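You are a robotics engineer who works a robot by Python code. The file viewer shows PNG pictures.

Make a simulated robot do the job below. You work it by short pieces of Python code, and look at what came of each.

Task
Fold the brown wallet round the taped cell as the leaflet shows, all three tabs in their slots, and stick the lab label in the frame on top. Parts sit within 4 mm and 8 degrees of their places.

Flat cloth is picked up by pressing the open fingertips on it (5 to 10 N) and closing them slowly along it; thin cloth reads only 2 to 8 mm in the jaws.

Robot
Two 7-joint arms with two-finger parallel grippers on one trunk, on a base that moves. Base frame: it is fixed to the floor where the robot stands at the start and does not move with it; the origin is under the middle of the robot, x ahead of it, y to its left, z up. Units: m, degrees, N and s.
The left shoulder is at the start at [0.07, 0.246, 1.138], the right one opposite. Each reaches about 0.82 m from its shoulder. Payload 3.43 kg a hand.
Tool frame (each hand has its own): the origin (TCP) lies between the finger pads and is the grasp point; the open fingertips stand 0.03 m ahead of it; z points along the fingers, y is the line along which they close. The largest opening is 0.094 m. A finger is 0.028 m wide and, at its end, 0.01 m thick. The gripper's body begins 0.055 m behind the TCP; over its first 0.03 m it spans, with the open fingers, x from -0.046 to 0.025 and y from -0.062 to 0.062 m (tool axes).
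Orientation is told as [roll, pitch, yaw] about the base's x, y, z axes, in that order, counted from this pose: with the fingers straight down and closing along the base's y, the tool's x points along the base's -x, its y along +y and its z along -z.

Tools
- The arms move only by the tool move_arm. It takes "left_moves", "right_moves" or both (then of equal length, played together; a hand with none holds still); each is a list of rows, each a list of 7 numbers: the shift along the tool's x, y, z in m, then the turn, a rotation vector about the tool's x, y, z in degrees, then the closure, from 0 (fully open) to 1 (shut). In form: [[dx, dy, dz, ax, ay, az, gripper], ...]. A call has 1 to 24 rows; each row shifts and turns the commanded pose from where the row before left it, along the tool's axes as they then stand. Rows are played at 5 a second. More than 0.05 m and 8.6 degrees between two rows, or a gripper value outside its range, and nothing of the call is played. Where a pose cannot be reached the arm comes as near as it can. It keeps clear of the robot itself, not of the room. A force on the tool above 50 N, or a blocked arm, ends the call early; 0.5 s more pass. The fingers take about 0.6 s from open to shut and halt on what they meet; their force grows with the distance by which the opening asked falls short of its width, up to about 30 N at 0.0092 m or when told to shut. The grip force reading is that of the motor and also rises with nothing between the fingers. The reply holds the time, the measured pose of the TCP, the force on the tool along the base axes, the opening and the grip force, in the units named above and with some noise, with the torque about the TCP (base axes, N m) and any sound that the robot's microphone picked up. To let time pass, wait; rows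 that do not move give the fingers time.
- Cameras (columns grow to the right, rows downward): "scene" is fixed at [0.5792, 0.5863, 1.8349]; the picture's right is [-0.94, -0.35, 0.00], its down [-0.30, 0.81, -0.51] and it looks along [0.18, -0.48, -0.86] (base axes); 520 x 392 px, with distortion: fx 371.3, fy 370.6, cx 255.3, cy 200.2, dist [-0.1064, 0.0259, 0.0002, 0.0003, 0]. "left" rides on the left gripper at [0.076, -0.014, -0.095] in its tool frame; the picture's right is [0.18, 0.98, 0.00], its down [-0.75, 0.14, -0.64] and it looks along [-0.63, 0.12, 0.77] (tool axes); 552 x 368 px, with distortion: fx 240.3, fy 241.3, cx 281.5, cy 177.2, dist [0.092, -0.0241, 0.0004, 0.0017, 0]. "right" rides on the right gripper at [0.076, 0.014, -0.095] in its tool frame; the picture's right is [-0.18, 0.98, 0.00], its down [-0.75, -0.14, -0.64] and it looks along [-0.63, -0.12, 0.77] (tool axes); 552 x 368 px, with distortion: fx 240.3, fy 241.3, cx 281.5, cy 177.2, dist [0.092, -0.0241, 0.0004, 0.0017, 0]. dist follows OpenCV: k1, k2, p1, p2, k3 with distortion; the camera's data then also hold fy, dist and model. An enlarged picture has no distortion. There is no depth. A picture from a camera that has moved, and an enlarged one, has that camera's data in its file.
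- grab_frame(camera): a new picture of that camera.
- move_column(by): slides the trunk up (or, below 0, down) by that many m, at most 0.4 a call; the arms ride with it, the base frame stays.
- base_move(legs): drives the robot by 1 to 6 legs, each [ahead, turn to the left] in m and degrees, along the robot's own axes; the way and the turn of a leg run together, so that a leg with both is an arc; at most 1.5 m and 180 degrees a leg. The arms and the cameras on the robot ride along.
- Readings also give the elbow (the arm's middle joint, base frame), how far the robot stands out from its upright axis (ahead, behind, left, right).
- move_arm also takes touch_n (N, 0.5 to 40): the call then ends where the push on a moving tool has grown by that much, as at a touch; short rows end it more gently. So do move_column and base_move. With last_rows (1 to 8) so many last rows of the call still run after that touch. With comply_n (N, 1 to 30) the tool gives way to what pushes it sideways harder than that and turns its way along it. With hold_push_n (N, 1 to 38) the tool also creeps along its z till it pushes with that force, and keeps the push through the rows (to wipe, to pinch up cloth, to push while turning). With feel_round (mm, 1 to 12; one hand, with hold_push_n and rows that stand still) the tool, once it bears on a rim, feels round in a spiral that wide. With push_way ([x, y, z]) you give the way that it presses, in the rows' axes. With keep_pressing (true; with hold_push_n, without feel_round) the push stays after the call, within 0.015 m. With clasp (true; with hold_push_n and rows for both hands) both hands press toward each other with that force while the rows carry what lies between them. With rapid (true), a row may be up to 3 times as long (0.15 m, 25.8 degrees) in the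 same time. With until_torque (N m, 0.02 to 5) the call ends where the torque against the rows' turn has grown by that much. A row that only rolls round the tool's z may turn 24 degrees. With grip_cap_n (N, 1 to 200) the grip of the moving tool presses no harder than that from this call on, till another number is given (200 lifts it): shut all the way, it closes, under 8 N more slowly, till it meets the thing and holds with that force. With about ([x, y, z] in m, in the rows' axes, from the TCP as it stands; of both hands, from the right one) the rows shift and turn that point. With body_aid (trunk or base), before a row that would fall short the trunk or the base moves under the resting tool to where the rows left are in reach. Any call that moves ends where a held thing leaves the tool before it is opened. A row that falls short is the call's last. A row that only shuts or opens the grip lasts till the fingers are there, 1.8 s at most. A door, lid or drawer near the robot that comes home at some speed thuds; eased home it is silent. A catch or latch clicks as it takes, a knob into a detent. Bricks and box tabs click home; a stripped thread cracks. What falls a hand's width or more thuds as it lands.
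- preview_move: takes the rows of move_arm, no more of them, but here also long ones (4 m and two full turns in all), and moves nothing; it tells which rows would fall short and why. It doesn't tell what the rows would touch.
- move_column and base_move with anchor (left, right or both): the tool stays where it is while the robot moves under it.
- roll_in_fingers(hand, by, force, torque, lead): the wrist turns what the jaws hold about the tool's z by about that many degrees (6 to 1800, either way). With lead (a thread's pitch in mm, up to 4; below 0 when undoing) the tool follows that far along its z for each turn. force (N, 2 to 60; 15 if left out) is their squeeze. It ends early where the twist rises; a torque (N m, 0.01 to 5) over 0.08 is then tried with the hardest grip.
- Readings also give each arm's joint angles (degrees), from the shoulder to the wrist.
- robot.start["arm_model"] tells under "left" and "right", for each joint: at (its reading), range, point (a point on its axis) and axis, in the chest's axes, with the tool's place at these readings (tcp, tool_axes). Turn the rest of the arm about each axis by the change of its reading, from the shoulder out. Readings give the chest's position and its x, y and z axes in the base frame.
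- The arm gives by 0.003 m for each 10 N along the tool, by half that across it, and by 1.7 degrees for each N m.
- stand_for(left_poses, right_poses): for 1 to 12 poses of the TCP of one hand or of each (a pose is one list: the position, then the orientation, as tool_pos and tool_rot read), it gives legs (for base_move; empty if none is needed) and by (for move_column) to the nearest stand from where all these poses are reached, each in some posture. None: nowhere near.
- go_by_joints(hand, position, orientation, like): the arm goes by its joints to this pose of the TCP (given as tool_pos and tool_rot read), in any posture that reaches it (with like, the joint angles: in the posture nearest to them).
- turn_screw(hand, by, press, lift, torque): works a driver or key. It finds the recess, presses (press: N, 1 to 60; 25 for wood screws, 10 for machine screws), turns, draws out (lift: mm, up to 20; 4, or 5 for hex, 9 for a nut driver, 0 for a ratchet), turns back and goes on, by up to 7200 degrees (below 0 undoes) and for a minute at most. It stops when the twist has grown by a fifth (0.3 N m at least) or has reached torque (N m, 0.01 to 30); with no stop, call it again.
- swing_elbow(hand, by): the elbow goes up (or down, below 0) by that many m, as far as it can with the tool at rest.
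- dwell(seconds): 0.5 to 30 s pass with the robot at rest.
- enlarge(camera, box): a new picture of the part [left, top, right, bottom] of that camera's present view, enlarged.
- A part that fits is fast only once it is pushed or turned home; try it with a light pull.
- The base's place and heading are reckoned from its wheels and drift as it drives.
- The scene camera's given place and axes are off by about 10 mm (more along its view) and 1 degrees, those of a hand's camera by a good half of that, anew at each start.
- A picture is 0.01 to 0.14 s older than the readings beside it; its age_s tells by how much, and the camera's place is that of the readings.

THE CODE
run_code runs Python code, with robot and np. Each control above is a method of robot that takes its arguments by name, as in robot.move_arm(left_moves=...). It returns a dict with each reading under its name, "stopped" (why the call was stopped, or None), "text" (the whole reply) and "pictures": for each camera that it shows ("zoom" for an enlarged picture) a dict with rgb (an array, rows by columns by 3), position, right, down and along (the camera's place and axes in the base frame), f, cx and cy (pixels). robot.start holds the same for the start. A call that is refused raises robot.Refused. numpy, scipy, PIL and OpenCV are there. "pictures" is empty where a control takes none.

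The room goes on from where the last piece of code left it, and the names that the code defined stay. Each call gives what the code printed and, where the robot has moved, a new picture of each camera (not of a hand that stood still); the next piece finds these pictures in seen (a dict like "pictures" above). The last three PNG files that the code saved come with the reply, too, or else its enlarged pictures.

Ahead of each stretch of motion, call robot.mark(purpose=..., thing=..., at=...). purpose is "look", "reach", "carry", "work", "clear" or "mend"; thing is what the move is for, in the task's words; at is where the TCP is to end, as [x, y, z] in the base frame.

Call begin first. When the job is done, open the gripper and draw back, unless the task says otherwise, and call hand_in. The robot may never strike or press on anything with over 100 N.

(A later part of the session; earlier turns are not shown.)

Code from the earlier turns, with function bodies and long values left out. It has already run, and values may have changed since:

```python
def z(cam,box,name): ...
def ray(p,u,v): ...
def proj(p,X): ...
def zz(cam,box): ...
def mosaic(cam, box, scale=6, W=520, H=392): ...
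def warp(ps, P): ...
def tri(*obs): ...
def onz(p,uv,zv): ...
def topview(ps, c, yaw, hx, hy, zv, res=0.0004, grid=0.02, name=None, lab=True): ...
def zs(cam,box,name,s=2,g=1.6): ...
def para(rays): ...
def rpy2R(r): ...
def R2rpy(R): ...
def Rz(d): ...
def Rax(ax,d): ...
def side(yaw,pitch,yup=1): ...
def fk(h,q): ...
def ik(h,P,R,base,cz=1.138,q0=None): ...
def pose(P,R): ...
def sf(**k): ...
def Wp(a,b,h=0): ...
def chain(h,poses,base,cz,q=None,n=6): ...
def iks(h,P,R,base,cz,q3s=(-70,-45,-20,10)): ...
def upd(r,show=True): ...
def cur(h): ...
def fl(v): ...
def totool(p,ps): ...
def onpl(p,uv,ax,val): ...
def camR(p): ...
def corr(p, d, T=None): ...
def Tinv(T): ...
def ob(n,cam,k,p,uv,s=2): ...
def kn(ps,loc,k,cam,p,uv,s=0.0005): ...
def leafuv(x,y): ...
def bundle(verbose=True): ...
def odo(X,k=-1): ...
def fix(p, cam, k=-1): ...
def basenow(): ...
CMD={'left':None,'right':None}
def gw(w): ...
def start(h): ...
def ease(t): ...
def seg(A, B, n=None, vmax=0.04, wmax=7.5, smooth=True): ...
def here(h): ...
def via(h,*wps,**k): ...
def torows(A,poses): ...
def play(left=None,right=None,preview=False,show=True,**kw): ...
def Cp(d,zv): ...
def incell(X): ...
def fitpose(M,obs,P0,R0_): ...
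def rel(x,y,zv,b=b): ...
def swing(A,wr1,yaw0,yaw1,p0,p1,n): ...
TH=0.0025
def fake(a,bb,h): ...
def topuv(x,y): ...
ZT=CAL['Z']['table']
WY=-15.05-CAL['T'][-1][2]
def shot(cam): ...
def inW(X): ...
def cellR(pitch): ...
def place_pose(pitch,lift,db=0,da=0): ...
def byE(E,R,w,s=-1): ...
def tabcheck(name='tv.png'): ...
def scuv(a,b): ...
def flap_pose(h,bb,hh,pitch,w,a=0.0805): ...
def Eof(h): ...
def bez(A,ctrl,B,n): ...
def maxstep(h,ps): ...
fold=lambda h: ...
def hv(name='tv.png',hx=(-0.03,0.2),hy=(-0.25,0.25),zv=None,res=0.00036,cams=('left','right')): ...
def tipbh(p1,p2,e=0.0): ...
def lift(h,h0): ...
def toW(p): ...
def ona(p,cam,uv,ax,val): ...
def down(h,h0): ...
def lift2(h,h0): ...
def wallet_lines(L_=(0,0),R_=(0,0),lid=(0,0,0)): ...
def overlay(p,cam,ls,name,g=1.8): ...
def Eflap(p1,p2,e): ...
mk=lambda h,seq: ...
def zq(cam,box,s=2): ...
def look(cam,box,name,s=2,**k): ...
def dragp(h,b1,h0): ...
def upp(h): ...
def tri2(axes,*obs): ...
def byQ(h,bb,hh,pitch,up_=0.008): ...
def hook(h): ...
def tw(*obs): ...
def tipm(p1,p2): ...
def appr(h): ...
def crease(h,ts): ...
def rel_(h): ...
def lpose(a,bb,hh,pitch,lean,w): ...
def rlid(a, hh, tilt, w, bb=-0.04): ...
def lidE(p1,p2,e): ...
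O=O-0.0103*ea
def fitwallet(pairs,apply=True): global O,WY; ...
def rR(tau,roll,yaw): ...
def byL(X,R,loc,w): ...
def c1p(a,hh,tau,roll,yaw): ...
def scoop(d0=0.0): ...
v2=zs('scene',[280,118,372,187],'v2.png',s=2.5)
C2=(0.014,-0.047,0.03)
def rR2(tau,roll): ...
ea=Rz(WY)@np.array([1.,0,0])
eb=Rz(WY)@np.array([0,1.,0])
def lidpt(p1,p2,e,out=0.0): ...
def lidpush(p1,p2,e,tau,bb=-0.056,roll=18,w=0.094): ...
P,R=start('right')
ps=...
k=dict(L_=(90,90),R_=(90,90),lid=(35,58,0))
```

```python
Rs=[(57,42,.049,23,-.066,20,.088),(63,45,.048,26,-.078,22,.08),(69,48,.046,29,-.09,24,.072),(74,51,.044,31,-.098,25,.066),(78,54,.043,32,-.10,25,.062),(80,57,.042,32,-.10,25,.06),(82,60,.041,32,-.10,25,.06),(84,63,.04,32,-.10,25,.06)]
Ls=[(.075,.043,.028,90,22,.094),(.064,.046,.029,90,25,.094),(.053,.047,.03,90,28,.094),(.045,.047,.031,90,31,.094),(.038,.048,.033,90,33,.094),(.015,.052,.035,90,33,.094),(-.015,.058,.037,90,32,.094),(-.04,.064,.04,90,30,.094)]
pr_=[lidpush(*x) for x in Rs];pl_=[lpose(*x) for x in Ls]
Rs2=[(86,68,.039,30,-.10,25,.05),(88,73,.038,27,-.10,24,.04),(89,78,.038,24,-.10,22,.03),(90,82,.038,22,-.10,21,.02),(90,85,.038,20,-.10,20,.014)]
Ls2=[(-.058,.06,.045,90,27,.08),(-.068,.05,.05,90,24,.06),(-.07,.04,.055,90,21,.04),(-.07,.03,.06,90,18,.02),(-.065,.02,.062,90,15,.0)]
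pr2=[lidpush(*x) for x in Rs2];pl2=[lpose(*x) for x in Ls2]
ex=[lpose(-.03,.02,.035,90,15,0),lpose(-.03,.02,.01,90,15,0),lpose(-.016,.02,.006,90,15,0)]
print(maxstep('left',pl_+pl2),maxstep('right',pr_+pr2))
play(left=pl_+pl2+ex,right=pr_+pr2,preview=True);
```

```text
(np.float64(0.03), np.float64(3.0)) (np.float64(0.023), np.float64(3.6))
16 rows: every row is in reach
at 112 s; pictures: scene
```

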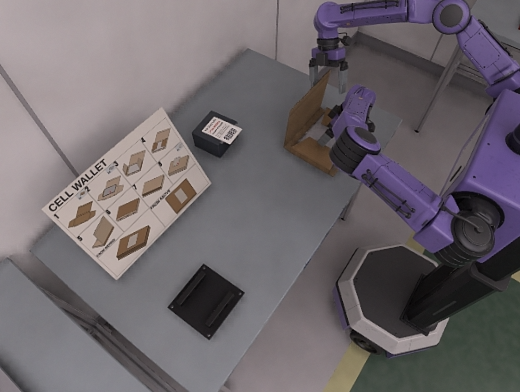

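```python
r=play(left=pl_,right=pr_)
k=dict(L_=(85,85),R_=(85,85),lid=(84,63,0))
u1=look('scene',[272,85,372,182],'u1.png',s=2.5,**k);u3=look('right',[0,0,552,368],'u3.png',**k);u2=look('left',[0,0,552,368],'u2.png',**k)
```

```text
t 114.6 stopped None base [0.162, -0.0759, -15.4] chest z 1.1379
  left [ 0.5168 -0.2453  0.8675] [  0.  -30.1 -17.5] F [ 0.2  1.2 -0.2] T [ 0.02 -0.01  0.03] w 0.0941 0.1 q [112.  -5.  58. 112. -90. -76. 143.]
  right [ 0.5624 -0.3846  0.9523] [ 34.6 -20.8  58.4] F [0.9 0.1 0. ] T [ 0.04 -0.04 -0.01] w 0.0591 0.1 q [129.  27.  22.  88.  20. -89. -48.]
  > left joints allow a turn about the tool's z of: [310.0, -30.0]
  > right joints allow a turn about the tool's z of: [240.0, -210.0]
  err left [2.4 0.7 1.5] [-0.  -0.1  0.1]
  err right [-1.  -0.3  1.4] [-0.2  0.1 -0.1]
at 115 s; pictures: scene, right, left, u1.png, u3.png, u2.png
```

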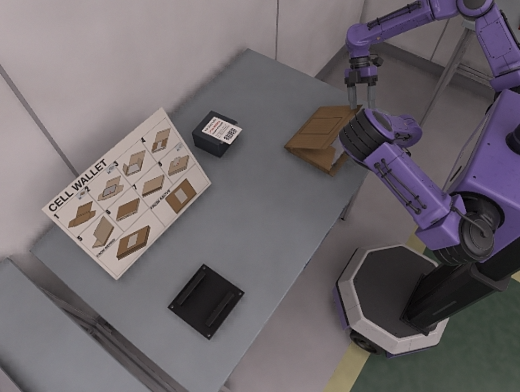

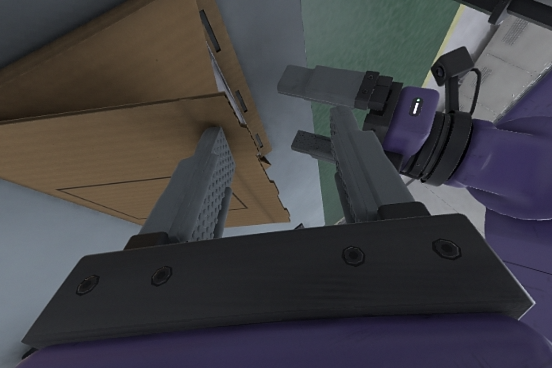

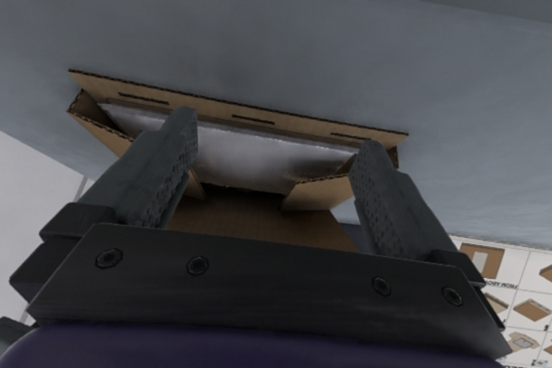

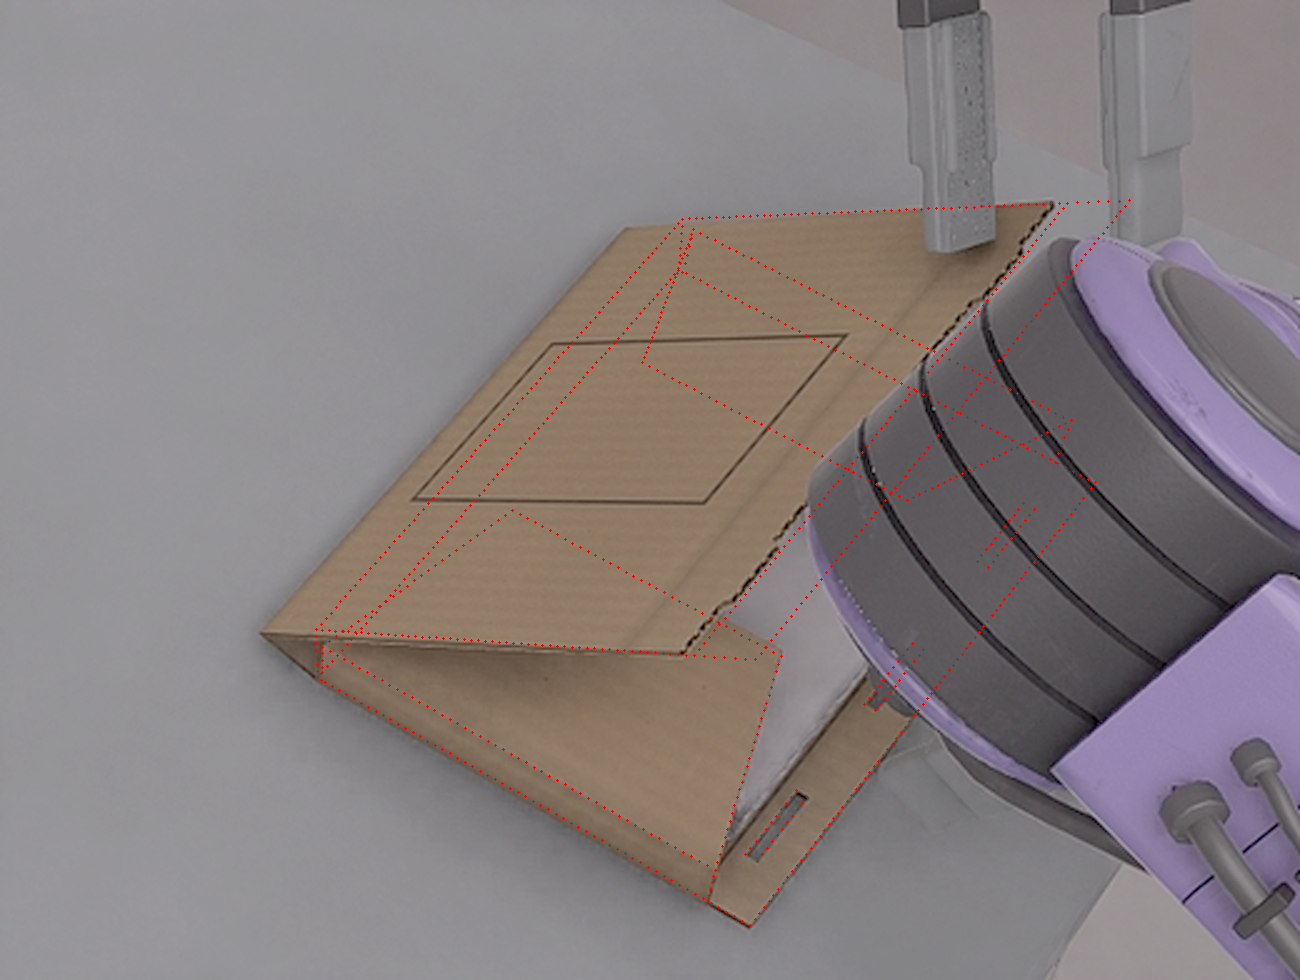

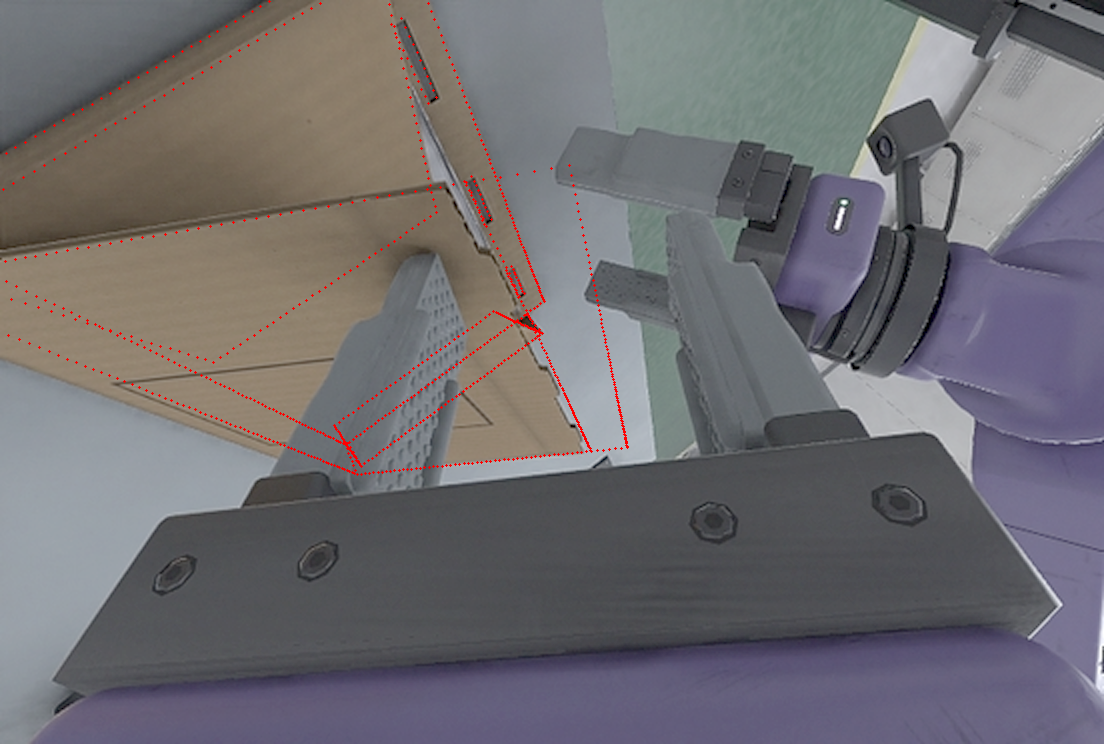

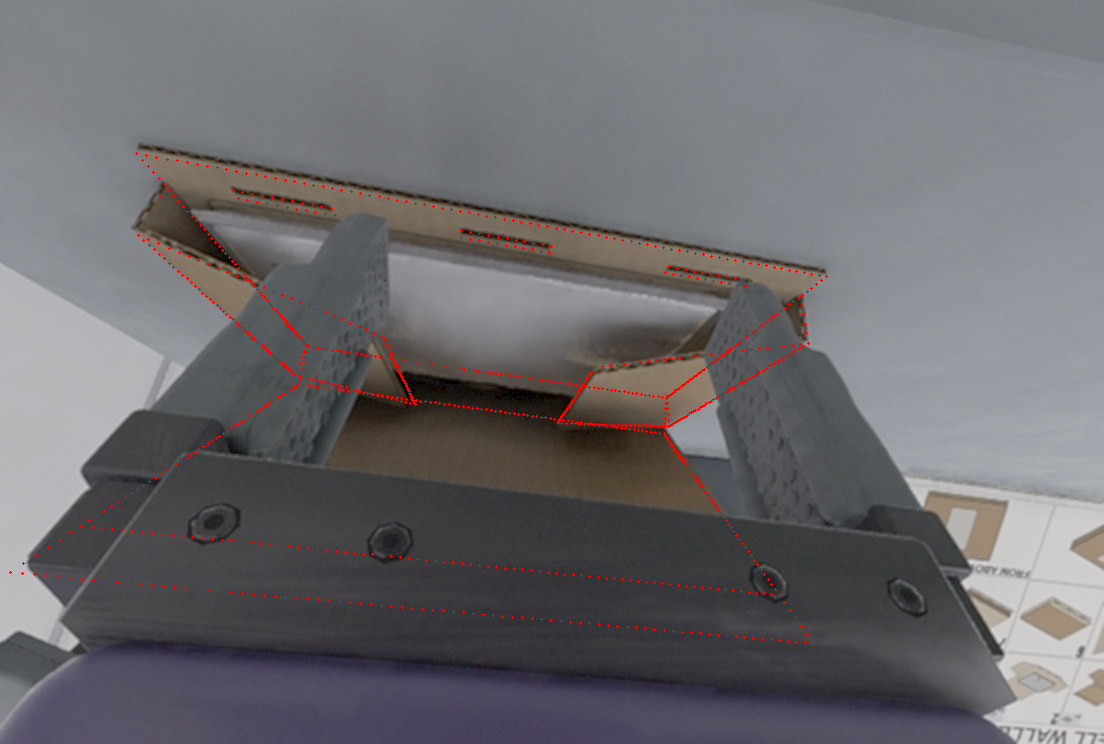

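```python
c_=ona(u1,'scene',(262,633),1,0.12);t_=ona(u1,'scene',(684,655),1,0.12);c2_=ona(u1,'scene',(627,228),1,-0.12);t2_=ona(u1,'scene',(1052,203),1,-0.12)
print(c_,t_,c2_,t2_,np.linalg.norm(t_-c_),np.degrees(np.arctan2(c_[2]-1.25,c_[0]-161)),np.degrees(np.arctan2(t_[2]-c_[2],t_[0]-c_[0])))
print(tw((u1,'scene',(1052,203)),(u3,'right',(443,184))))
P,R=cur('right');print('corner2',inW(P+R@[0.014,-0.03,0.03])*1000,inW(P+R@[0.014,-0.04,0.03])*1000)
def onplane(p,cam,uv,X0,n):
    q=toW(fix(p,cam));d=ray(q,*uv);return (q['position']+d*((X0-q['position'])@n)/(d@n))*1000
dl=(t_-c_)/np.linalg.norm(t_-c_);nl=np.cross(dl,[0,1,0])
for u in [(413,499),(706,503),(846,335),(552,344),(622,648)]:
    X=onplane(u1,'scene',u,c_/1000,nl);print((X-c_)@dl,X[1])
```

```text
[185.03   120.       9.3594] [ 30.5599 120.     113.4959] [ 184.9214 -120.        9.7734] [  32.3045 -120.      112.8064] 186.2939779667729 18.64797295763909 146.0139938581377
(array([  32. , -120.2,  112.7]), array([0.4, 0.4]))
corner2 [  40.5259 -100.7083  108.3301] [  49.0006 -100.7412  103.0217]
14.474985523319724 43.98702987426517
145.0903525910689 44.07520046340419
144.2828196306482 -47.82863313995056
14.49677744789727 -47.46977316631962
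160.2574089433592 118.1950552415203
at 115 s; pictures: none, as the robot has not moved
```

```python
Rs2=[(19,127,.026,31,-.098,24,.06),(19,127,.043,30,-.096,23,.06),(20,127,.056,29,-.095,22,.06),(35,117,.055,28,-.095,22,.055),(52,107,.054,26,-.095,21,.045),(68,98,.052,24,-.095,21,.035),(82,90,.050,22,-.095,20,.025),(92,84,.048,20,-.095,20,.014)]
Ls2=[(-.05,.062,.043,90,29,.088),(-.058,.06,.045,90,27,.08),(-.064,.055,.048,90,25,.07),(-.068,.05,.05,90,23,.06),(-.07,.04,.055,90,21,.04),(-.07,.03,.06,90,18,.02),(-.067,.024,.06,90,16,.005),(-.063,.02,.058,90,15,.0)]
r=play(left=[lpose(*x) for x in Ls2],right=[lidpush(*x) for x in Rs2])
k=dict(L_=(90,90),R_=(90,90),lid=(90,87,0))
u1=look('scene',[282,100,372,182],'u1.png',s=2.5,**k);u3=look('right',[0,0,552,368],'u3.png',s=2.5,**k);u2=look('left',[0,0,552,368],'u2.png',**k)
```

```text
t 116.8 stopped None base [0.162, -0.0759, -15.4] chest z 1.1375
  left [ 0.5015 -0.2383  0.8876] [  0.1 -15.  -17.7] F [0.  0.  0.6] T [-0.02  0.01 -0.03] w 0.0 23.4 q [111.   2.  64. 110. -72. -75. 126.]
  right [ 0.5591 -0.3757  0.8732] [ 21.3 -18.7  65.3] F [-2.1 -0.2  2.3] T [ 0.01  0.04 -0.01] w 0.0139 0.0 q [126.  24.  20.  96.   5. -63. -60.]
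  > left joints allow a turn about the tool's z of: [300.0, -50.0]
  > right joints allow a turn about the tool's z of: [260.0, -150.0]
  err left [1.2 0.1 0.6] [ 0.1 -0.  -0.1]
  err right [-0.2 -0.9  2.7] [0.  0.1 0. ]
at 117 s; pictures: scene, right, left, u1.png, u3.png, u2.png
```

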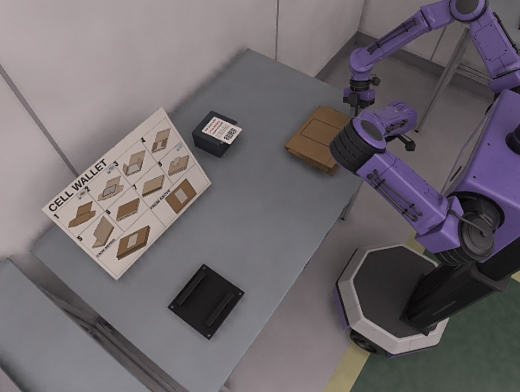

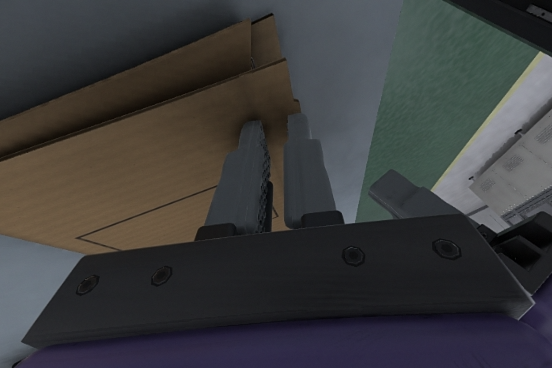

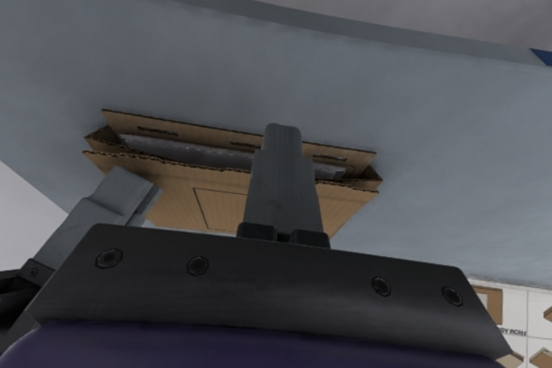

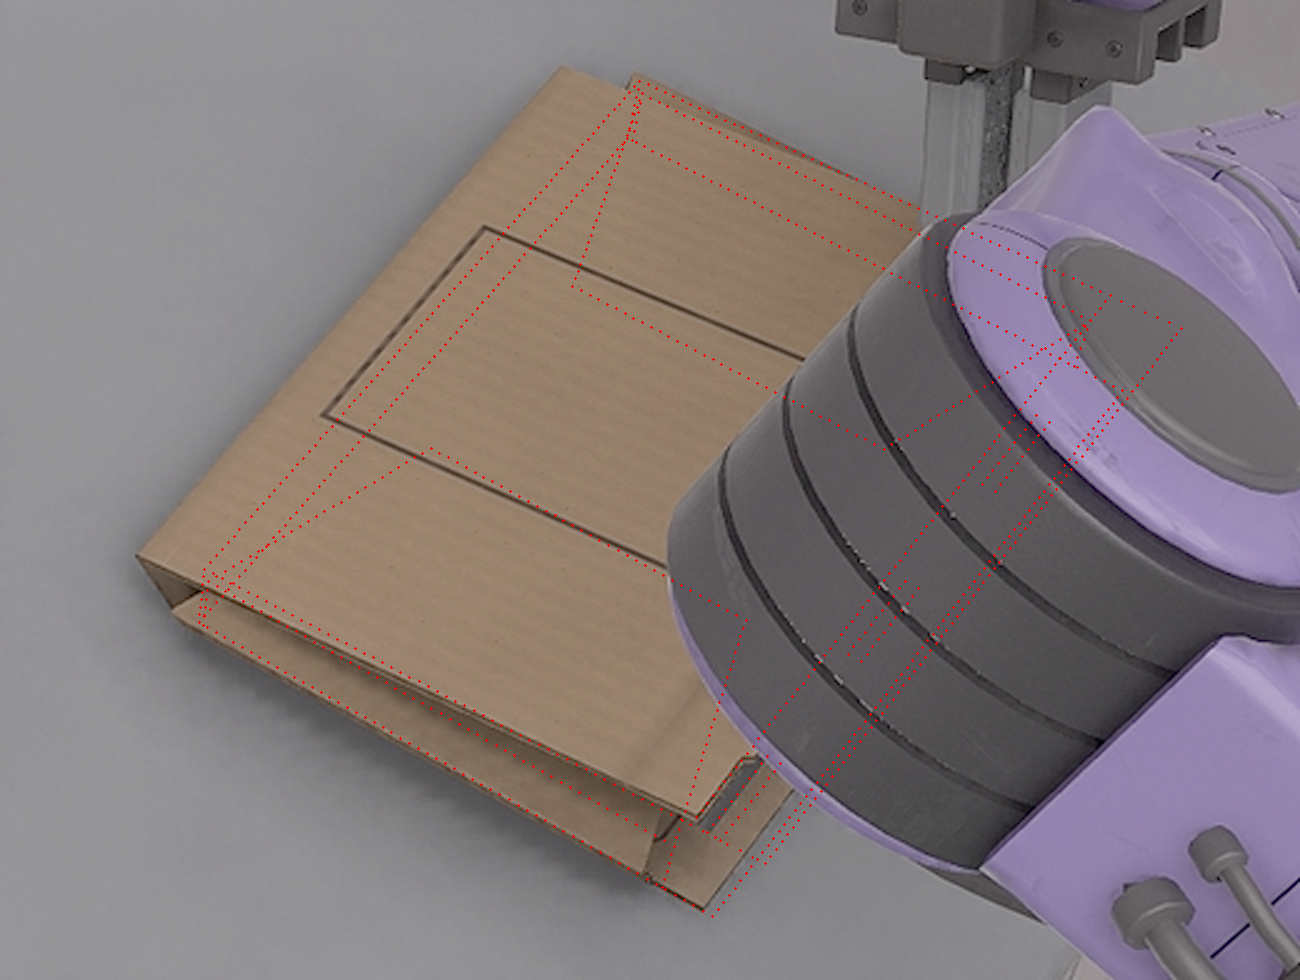

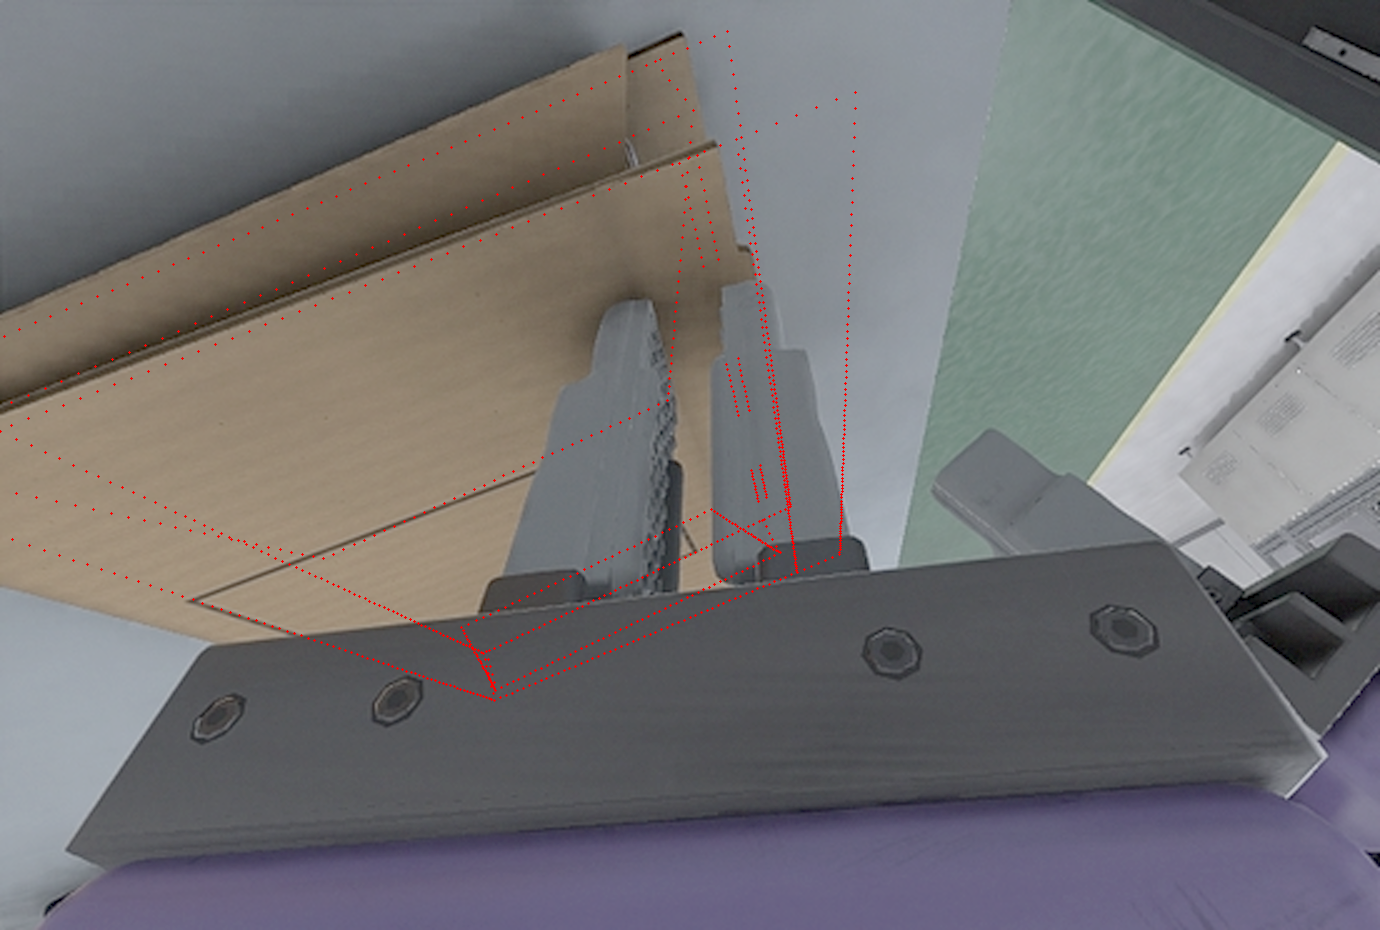

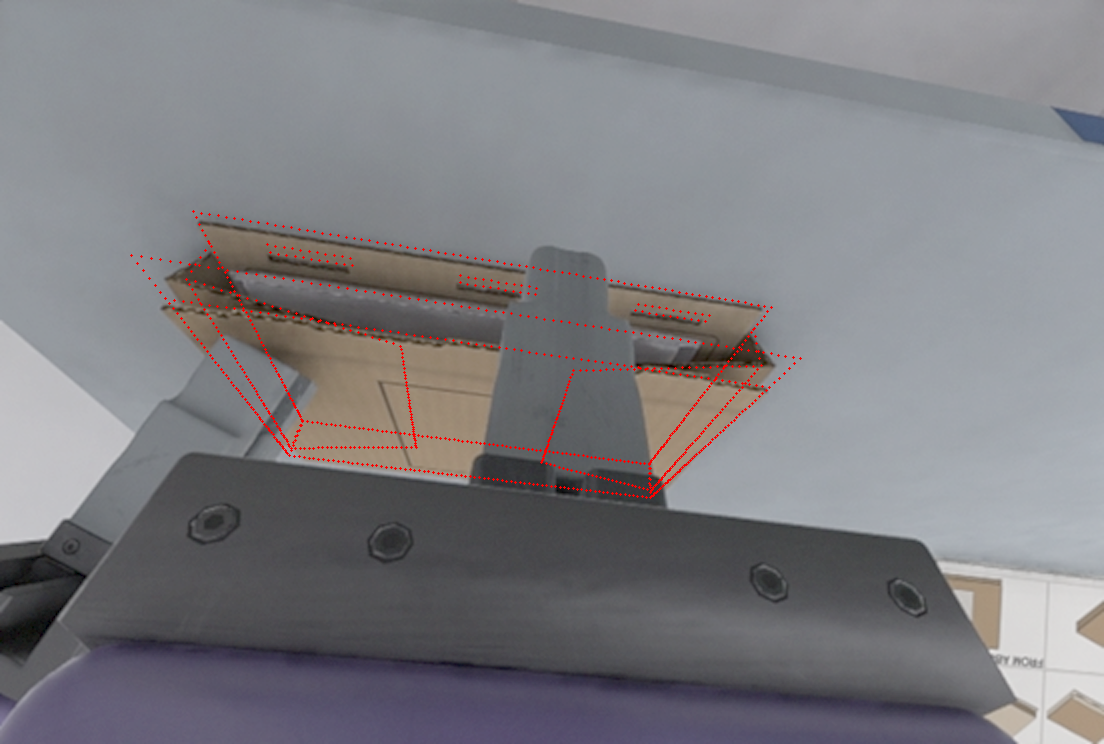

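```python
print(ona(u1,'scene',(705,906),2,TH),ona(u3,'right',(683,38),2,TH),ona(u2,'left',(198,223),2,TH),ona(u2,'left',(766,311),2,TH),ona(u1,'scene',(136,556),1,0.12),ona(u1,'scene',(561,67),1,-0.12),ona(u1,'scene',(698,816),1,0.12))
def span(Ea,Eh,Nh,w,bb,roll=0):
    return byL(Wp(Ea,bb,Eh),rR2(np.degrees(np.arcsin((Nh-Eh)/w)),roll),(0,-w/2,0.03),w)
ps=[span(*x) for x in [(.028,.045,.0505,.022,-.08,17),(.045,.047,.054,.04,-.072,13),(.075,.049,.057,.068,-.06,9),(.112,.049,.056,.094,-.047,5),(.15,.044,.052,.094,-.035,2),(.182,.036,.047,.094,-.025,0),(.199,.026,.044,.094,-.02,0),(.2,.018,.043,.094,-.02,0),(.197,.012,.042,.094,-.02,0)]]
print(maxstep('right',ps))
pv=play(right=ps+[span(.166,.019,.032,.094,-.02)],preview=True)
if 'every row' in pv['text']:
    robot.mark(purpose='mend',thing='back wall of the brown wallet',at=fl(span(.166,.019,.032,.094,-.02)[0]))
    r=play(right=ps)
    k=dict(L_=(90,90),R_=(90,90),lid=(35,128,0))
    u1=look('scene',[272,92,372,182],'u1.png',s=2.5,**k);u3=look('right',[0,0,552,368],'u3.png',s=2.5,**k);u2=look('left',[50,80,420,240],'u2.png',s=2.5,**k)
```

```text
[-11.3581 118.2577   2.5   ] [  -5.1486 -122.0524    2.5   ] [  -8.8485 -120.3701    2.5   ] [-11.6837 119.3481   2.5   ] [184.3473 120.      16.0434] [ 188.0588 -120.       17.2517] [ -2.7804 120.      41.1637]
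(np.float64(0.041), np.float64(6.3))
10 rows: every row is in reach
t 119.5 stopped stopped in row 9 (right hand): the force on the tool passed its limit at 52 N (the readings are from after the stop); the commanded pose is now the measured one base [0.1622, -0.076, -15.3] chest z 1.138
  left [ 0.5006 -0.2387  0.8871] [  0.1 -15.1 -17.7] F [-0.1  0.1 -0.3] T [-0.02  0.03 -0.03] w 0.0 23.6 q [111.   2.  64. 110. -72. -75. 127.]
  right [ 0.7177 -0.3471  0.8808] [13.5  0.4 72.3] F [-0.2  0.9  4.8] T [-0.14 -0.25  0.04] w 0.0924 4.0 q [105.  -5.  22.  43.  10. -92. -42.]
  > right joints allow a turn about the tool's z of: [220.0, -150.0]
  > stops so far: 1, the hardest at 52 N
  > stopped in row 9 (right hand): the force on the tool passed its limit at 52 N (the readings are from after the stop); the commanded pose is now the measured one
at 120 s; hardest force stop 52 N; pictures: scene, right, u1.png, u3.png, u2.png
```

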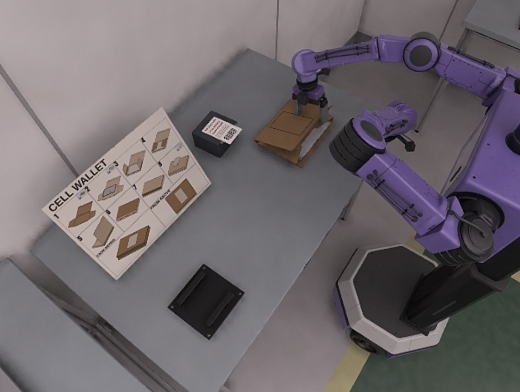

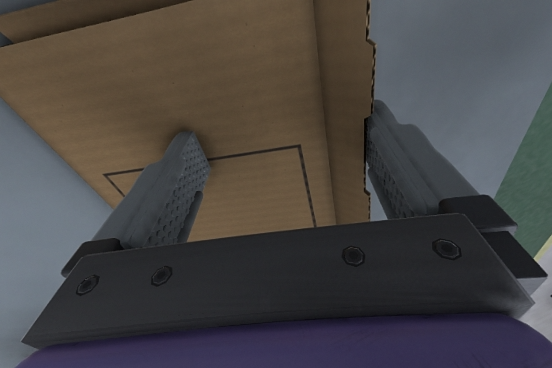

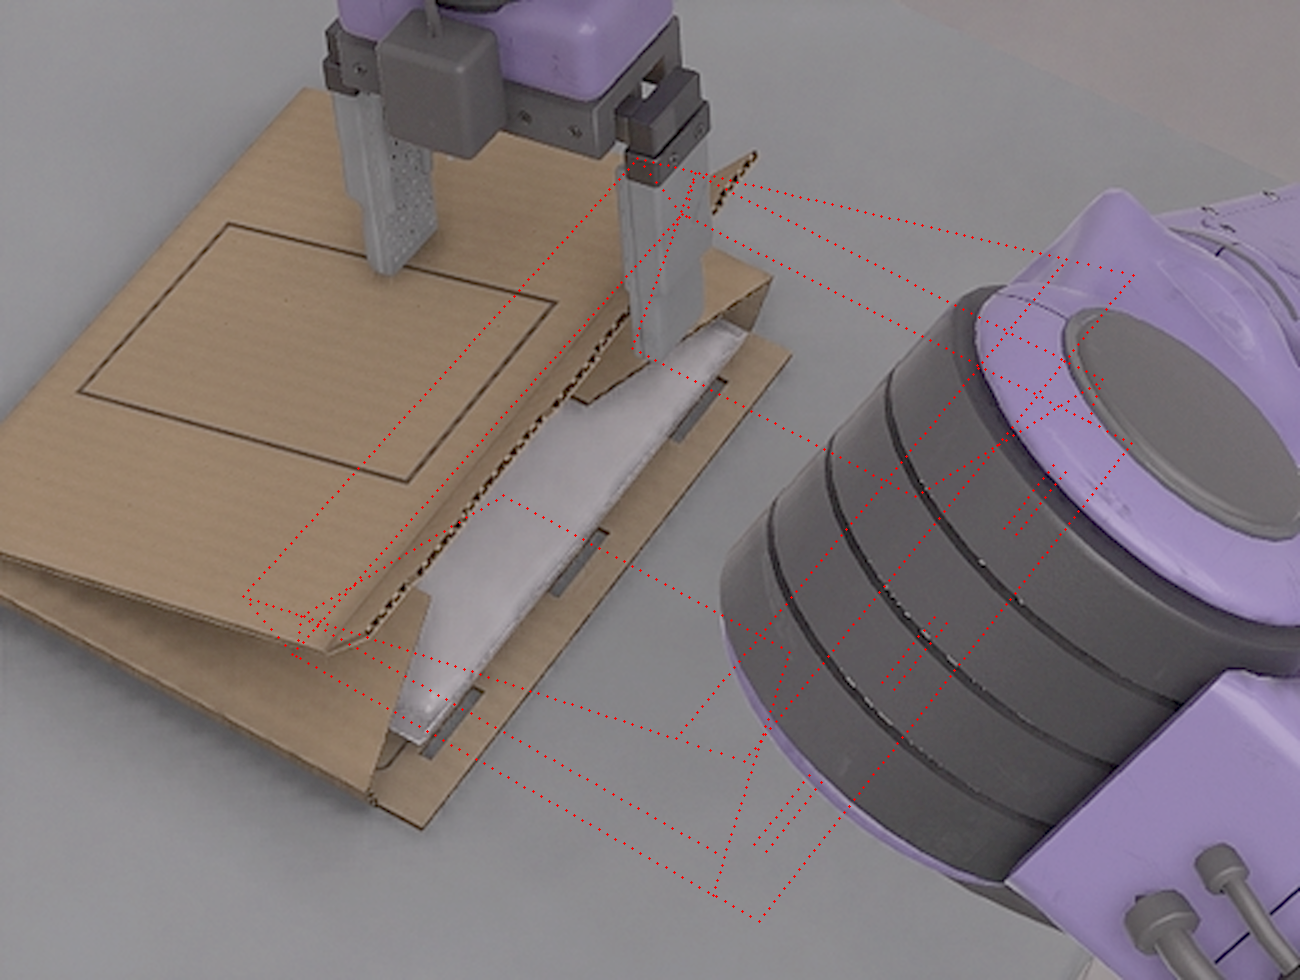

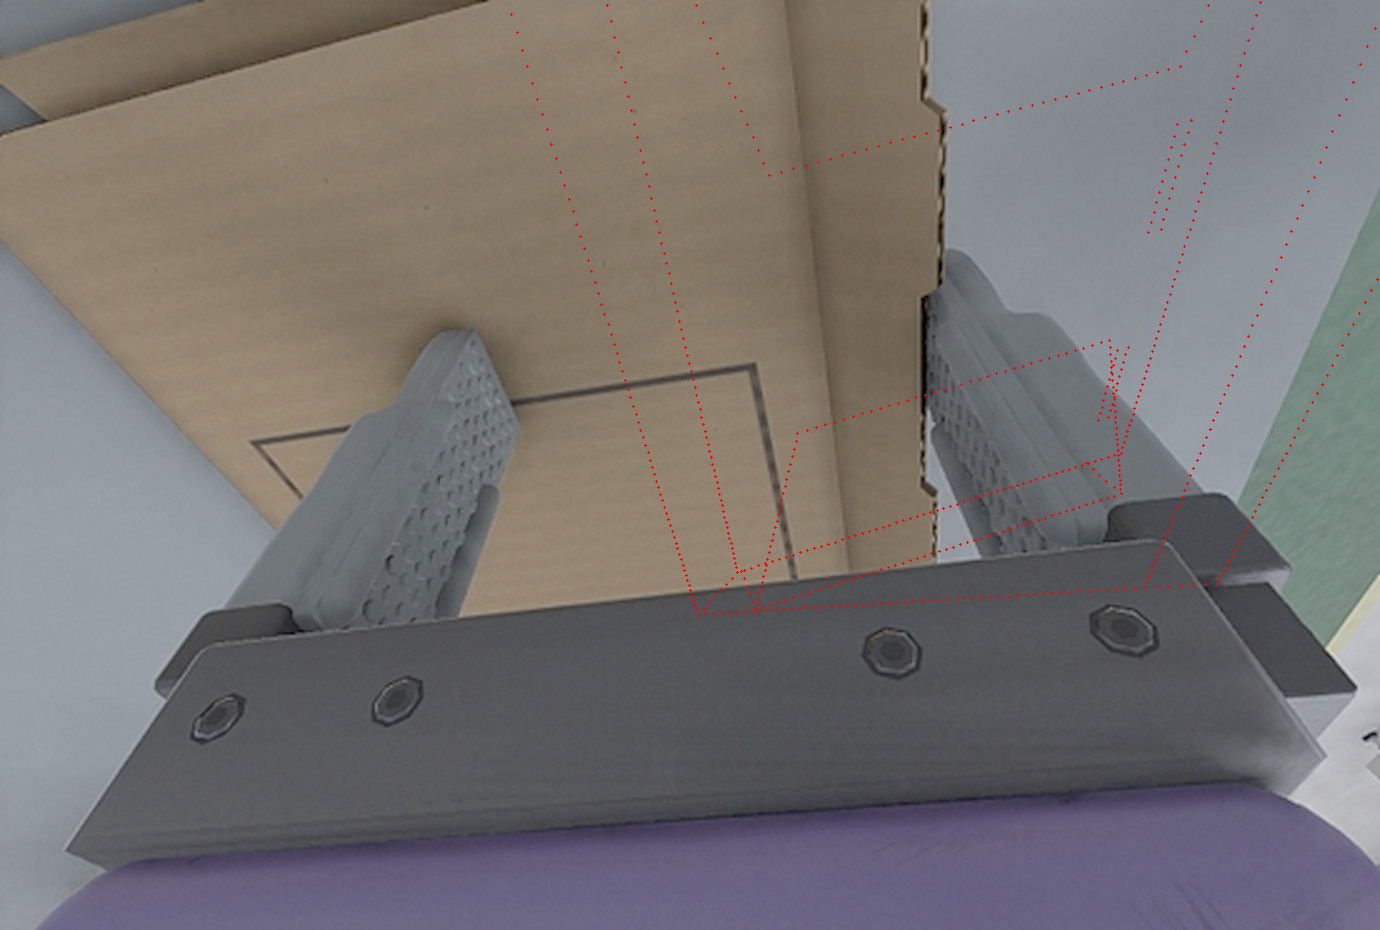

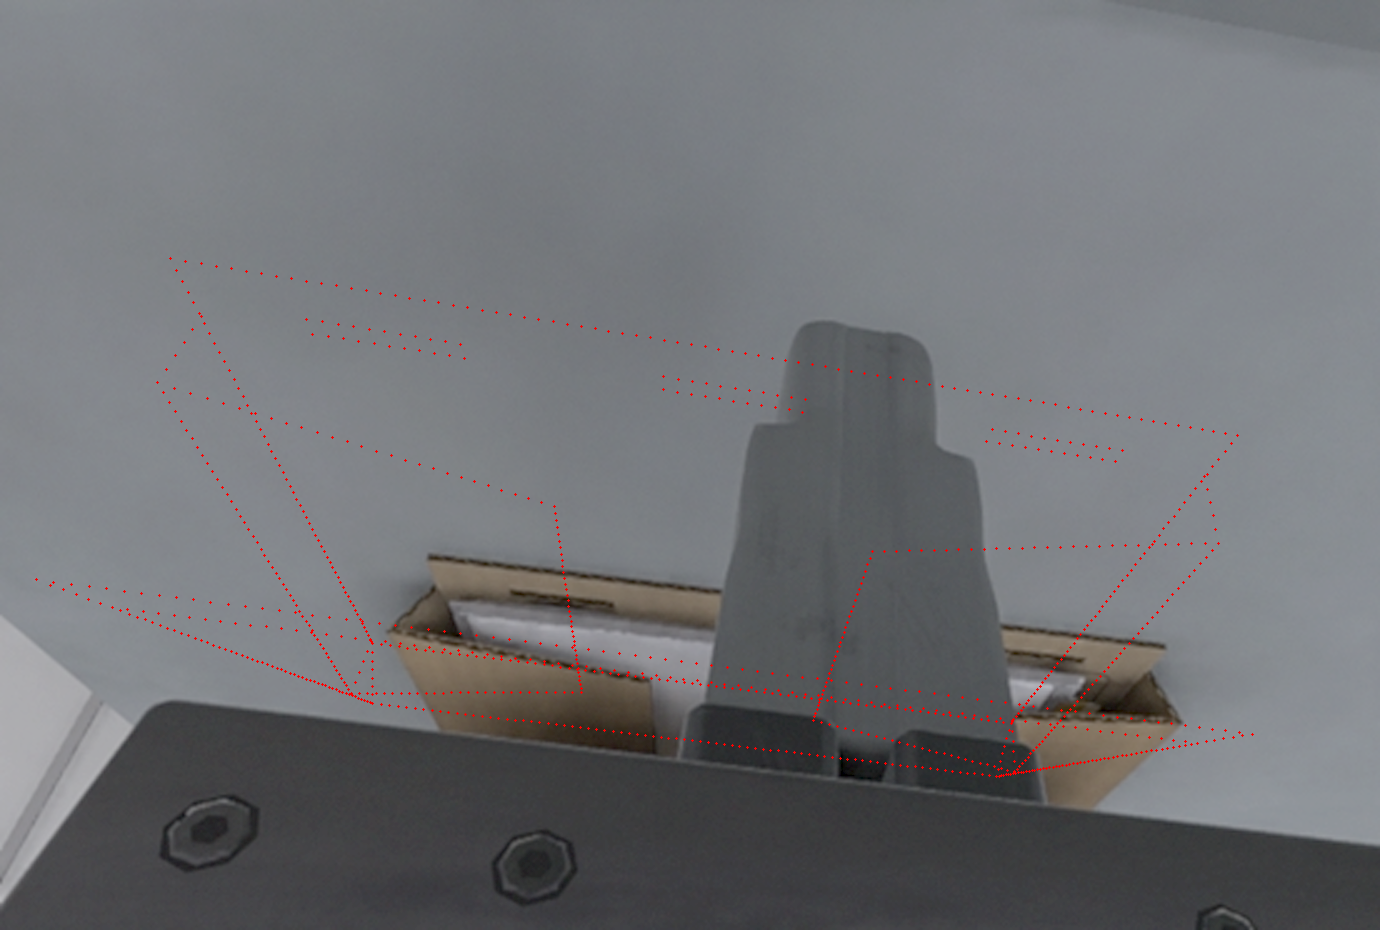

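```python
O_init=np.array([0.5934,-0.2957,0.8])
fitwallet([((-0.0148,-0.12),ona(u1,'scene',(792,353),2,TH)),((-0.0148,0.12),ona(u1,'scene',(423,826),2,TH)),((-0.003,0.0626),ona(u1,'scene',(484,692),2,TH)),((-0.003,-0.0167),ona(u1,'scene',(608,533),2,TH))])
ea=Rz(WY)@np.array([1.,0,0]);eb=Rz(WY)@np.array([0,1.,0]);print(O,WY,inW(O_init),Eof('right'))
k=dict(L_=(55,120),R_=(55,120),lid=(25,136,-25))
u1=look('scene',[245,88,345,172],'u1.png',s=2.5,**k);u2=look('left',[160,190,380,250],'u2.png',s=2.5,**k)
topview([fix(zz('scene',[280,110,350,170]),'scene')],O[:2],WY,(-0.03,0.07),(-0.14,0.14),ZT+TH,res=0.0002,grid=0.01,name='tv.png');
```

```text
shift [107.734   33.1672] yaw 1.964159243793585 res [ 0.   0.  -0.1  0.7  0.2 -0.5 -0.1 -0.2]
[ 0.6744 -0.2799  0.8   ] -15.648124216037509 [-0.0737 -0.0371  0.    ] [ 97.7184 -54.6901  40.856 ]
at 120 s; pictures: u1.png, u2.png, tv.png
```

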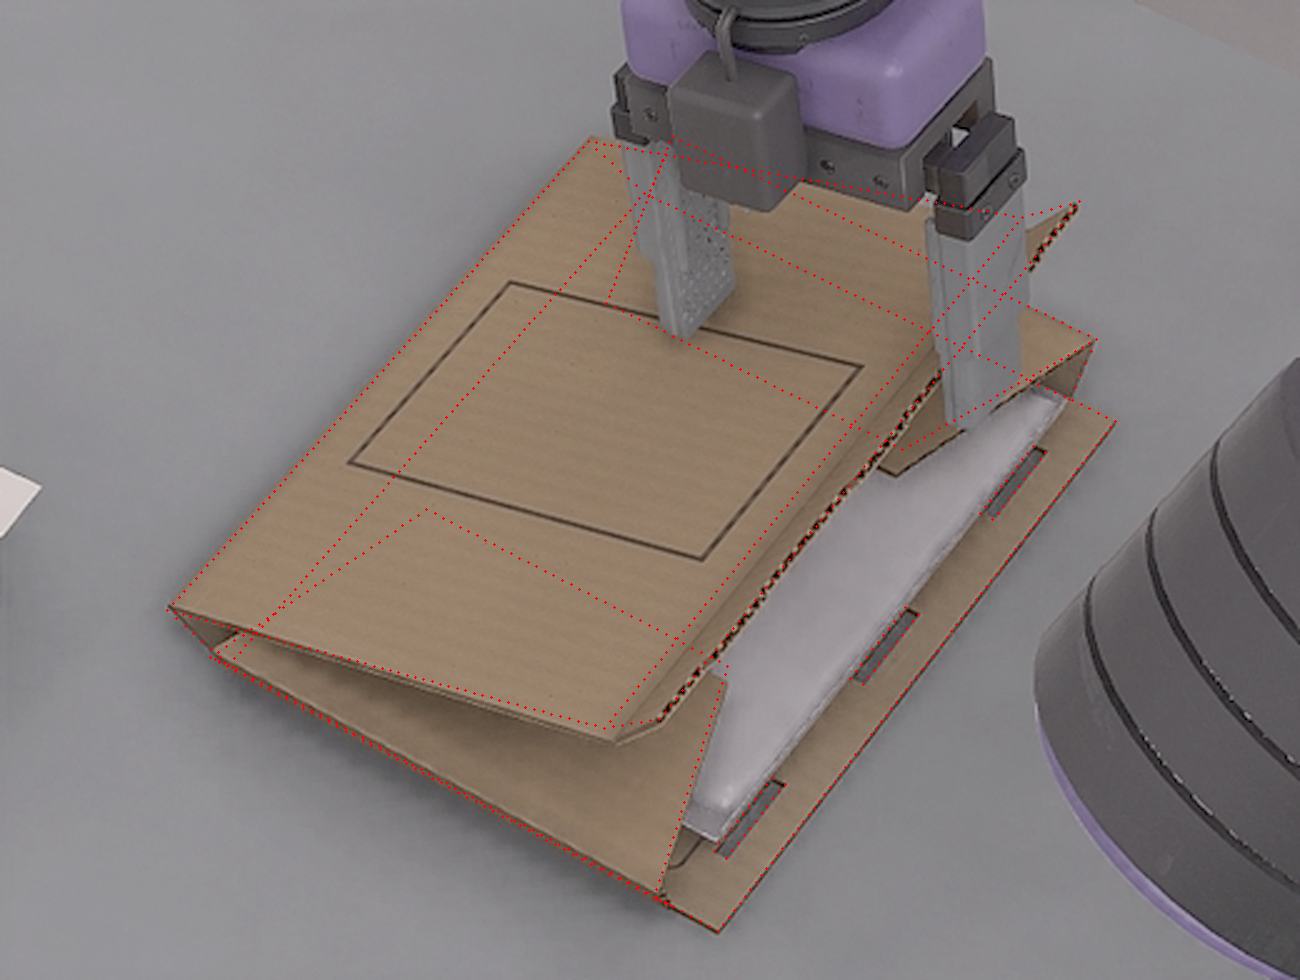

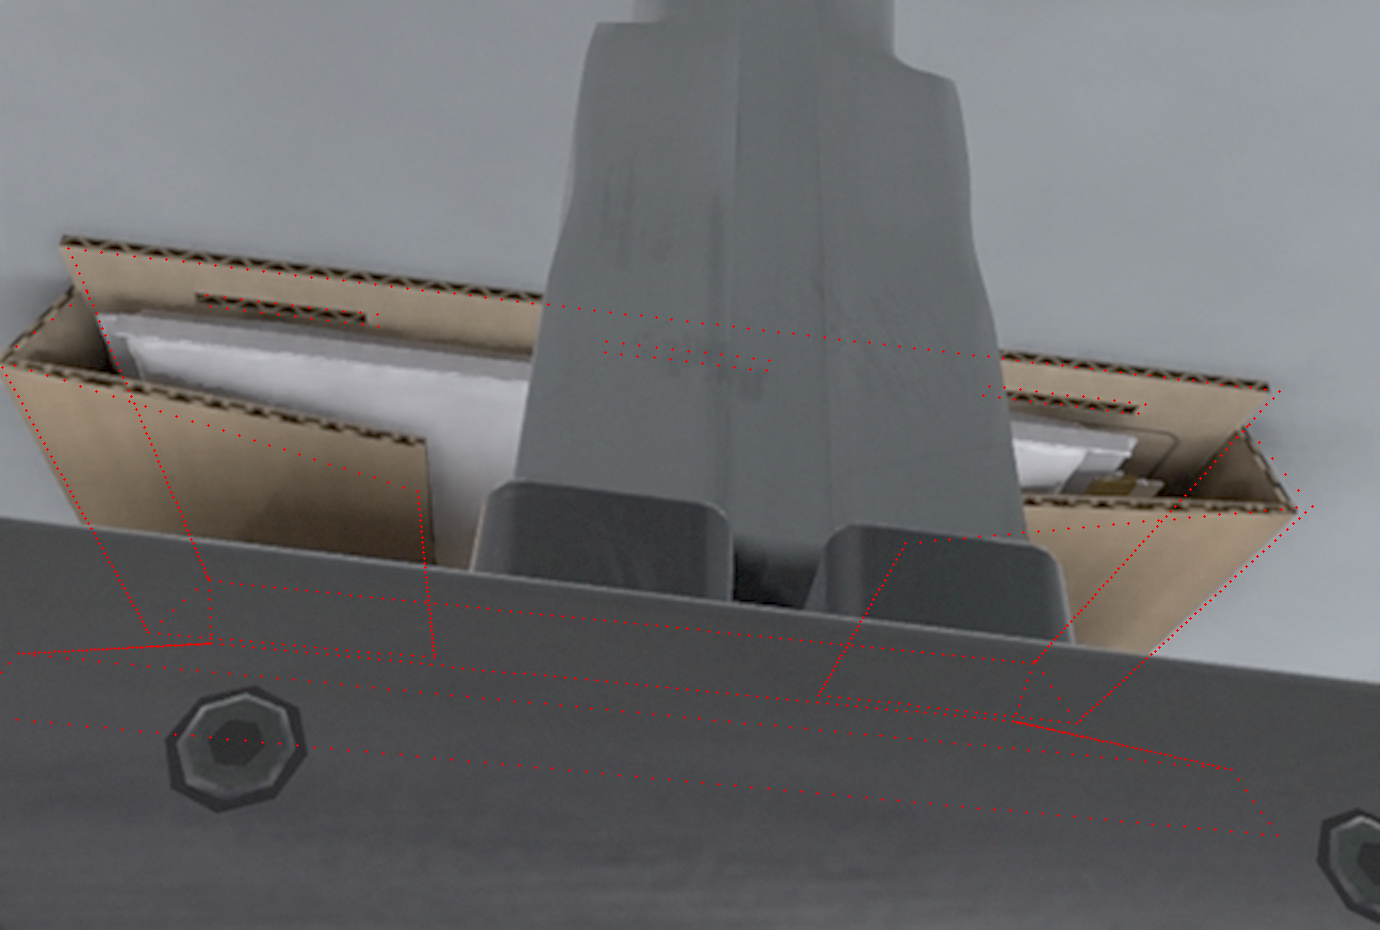

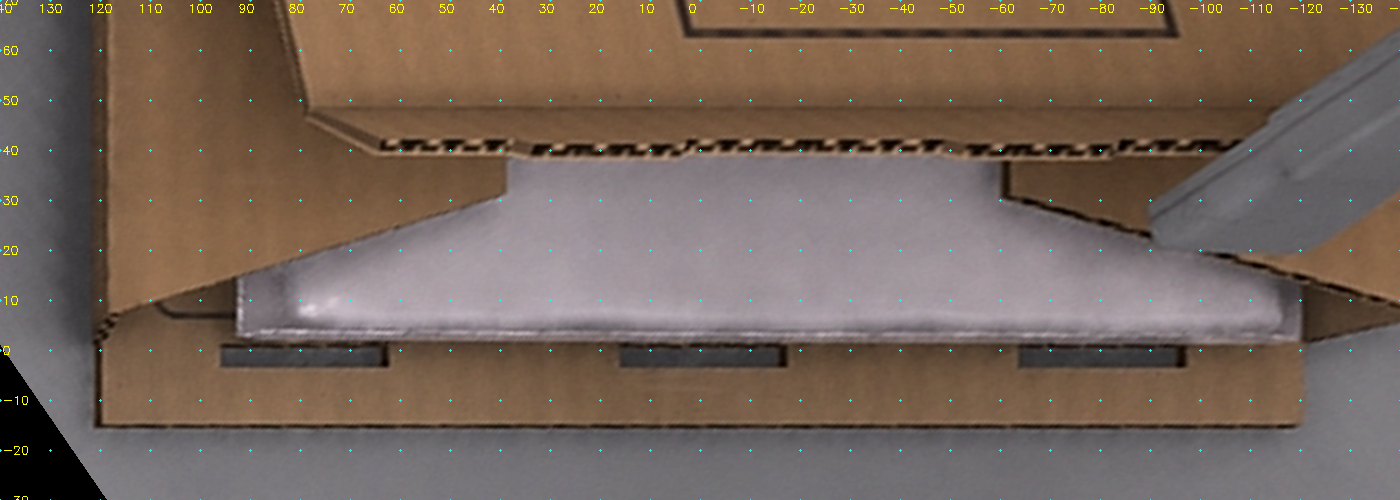

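```python
def lfront(a,bb,hh,pitch,w=0.0,yaw=0):
    R=side(WY+yaw,pitch,1);return (Wp(a,bb,hh)-0.03*R[:,2],R,gw(w))
def tipof(h): P,R=cur(h);return inW(P+0.03*R[:,2])*1000
B=lfront(-0.022,-0.042,0.017,30)
ps=seg(here('left'),B,16)+[lfront(-0.012,-0.042,0.0145,30),lfront(-0.006,-0.042,0.0135,30)]
ex=[lfront(0.005,-0.04,0.0135,30),lfront(-0.03,0.04,0.09,30,0.04),lfront(0.025,0.04,0.065,30,0.04),lfront(-0.10,0.02,0.07,15,0.0)]
print(maxstep('left',ps))
pv=play(left=ps+ex,preview=True)
if 'every row' in pv['text']:
    robot.mark(purpose='mend',thing='taped cell',at=fl(ex[0][0]))
    r=play(left=ps);print(tipof('left'))
    def cellview(): topview([fix(zz('scene',[280,110,360,182]),'scene')],O[:2],WY,(-0.03,0.07),(-0.14,0.14),ZT+TH,res=0.0002,grid=0.01,name='tv.png')
    cellview();u2=look('left',[100,0,460,240],'u2.png',s=2.5,**k)
```

```text
(np.float64(0.011), np.float64(7.1))
23 rows: every row is in reach
t 124.0 stopped None base [0.162, -0.0759, -15.4] chest z 1.1385
  left [ 0.6321 -0.3106  0.8296] [  59.9    0.2 -105.8] F [ 0.3 -0.5  0.6] T [-0.01  0.02 -0.01] w 0.0 23.2 q [  94.  -14.   49.   86. -119.  -88.   64.]
  right [ 0.7173 -0.3464  0.882 ] [14.   0.2 72.6] F [1.1 1.2 3.4] T [-0.04 -0.28  0.1 ] w 0.0919 2.1 q [104.  -5.  22.  42.  11. -94. -42.]
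  > left joints allow a turn about the tool's z of: [70.0, -140.0]
  > stops so far: 1, the hardest at 52 N
  err left [-0.2  1.1  1.1] [ 0.2  0.  -0.2]
[ -6.4853 -41.0115  14.566 ]
at 124 s; pictures: scene, left, tv.png, u2.png
```

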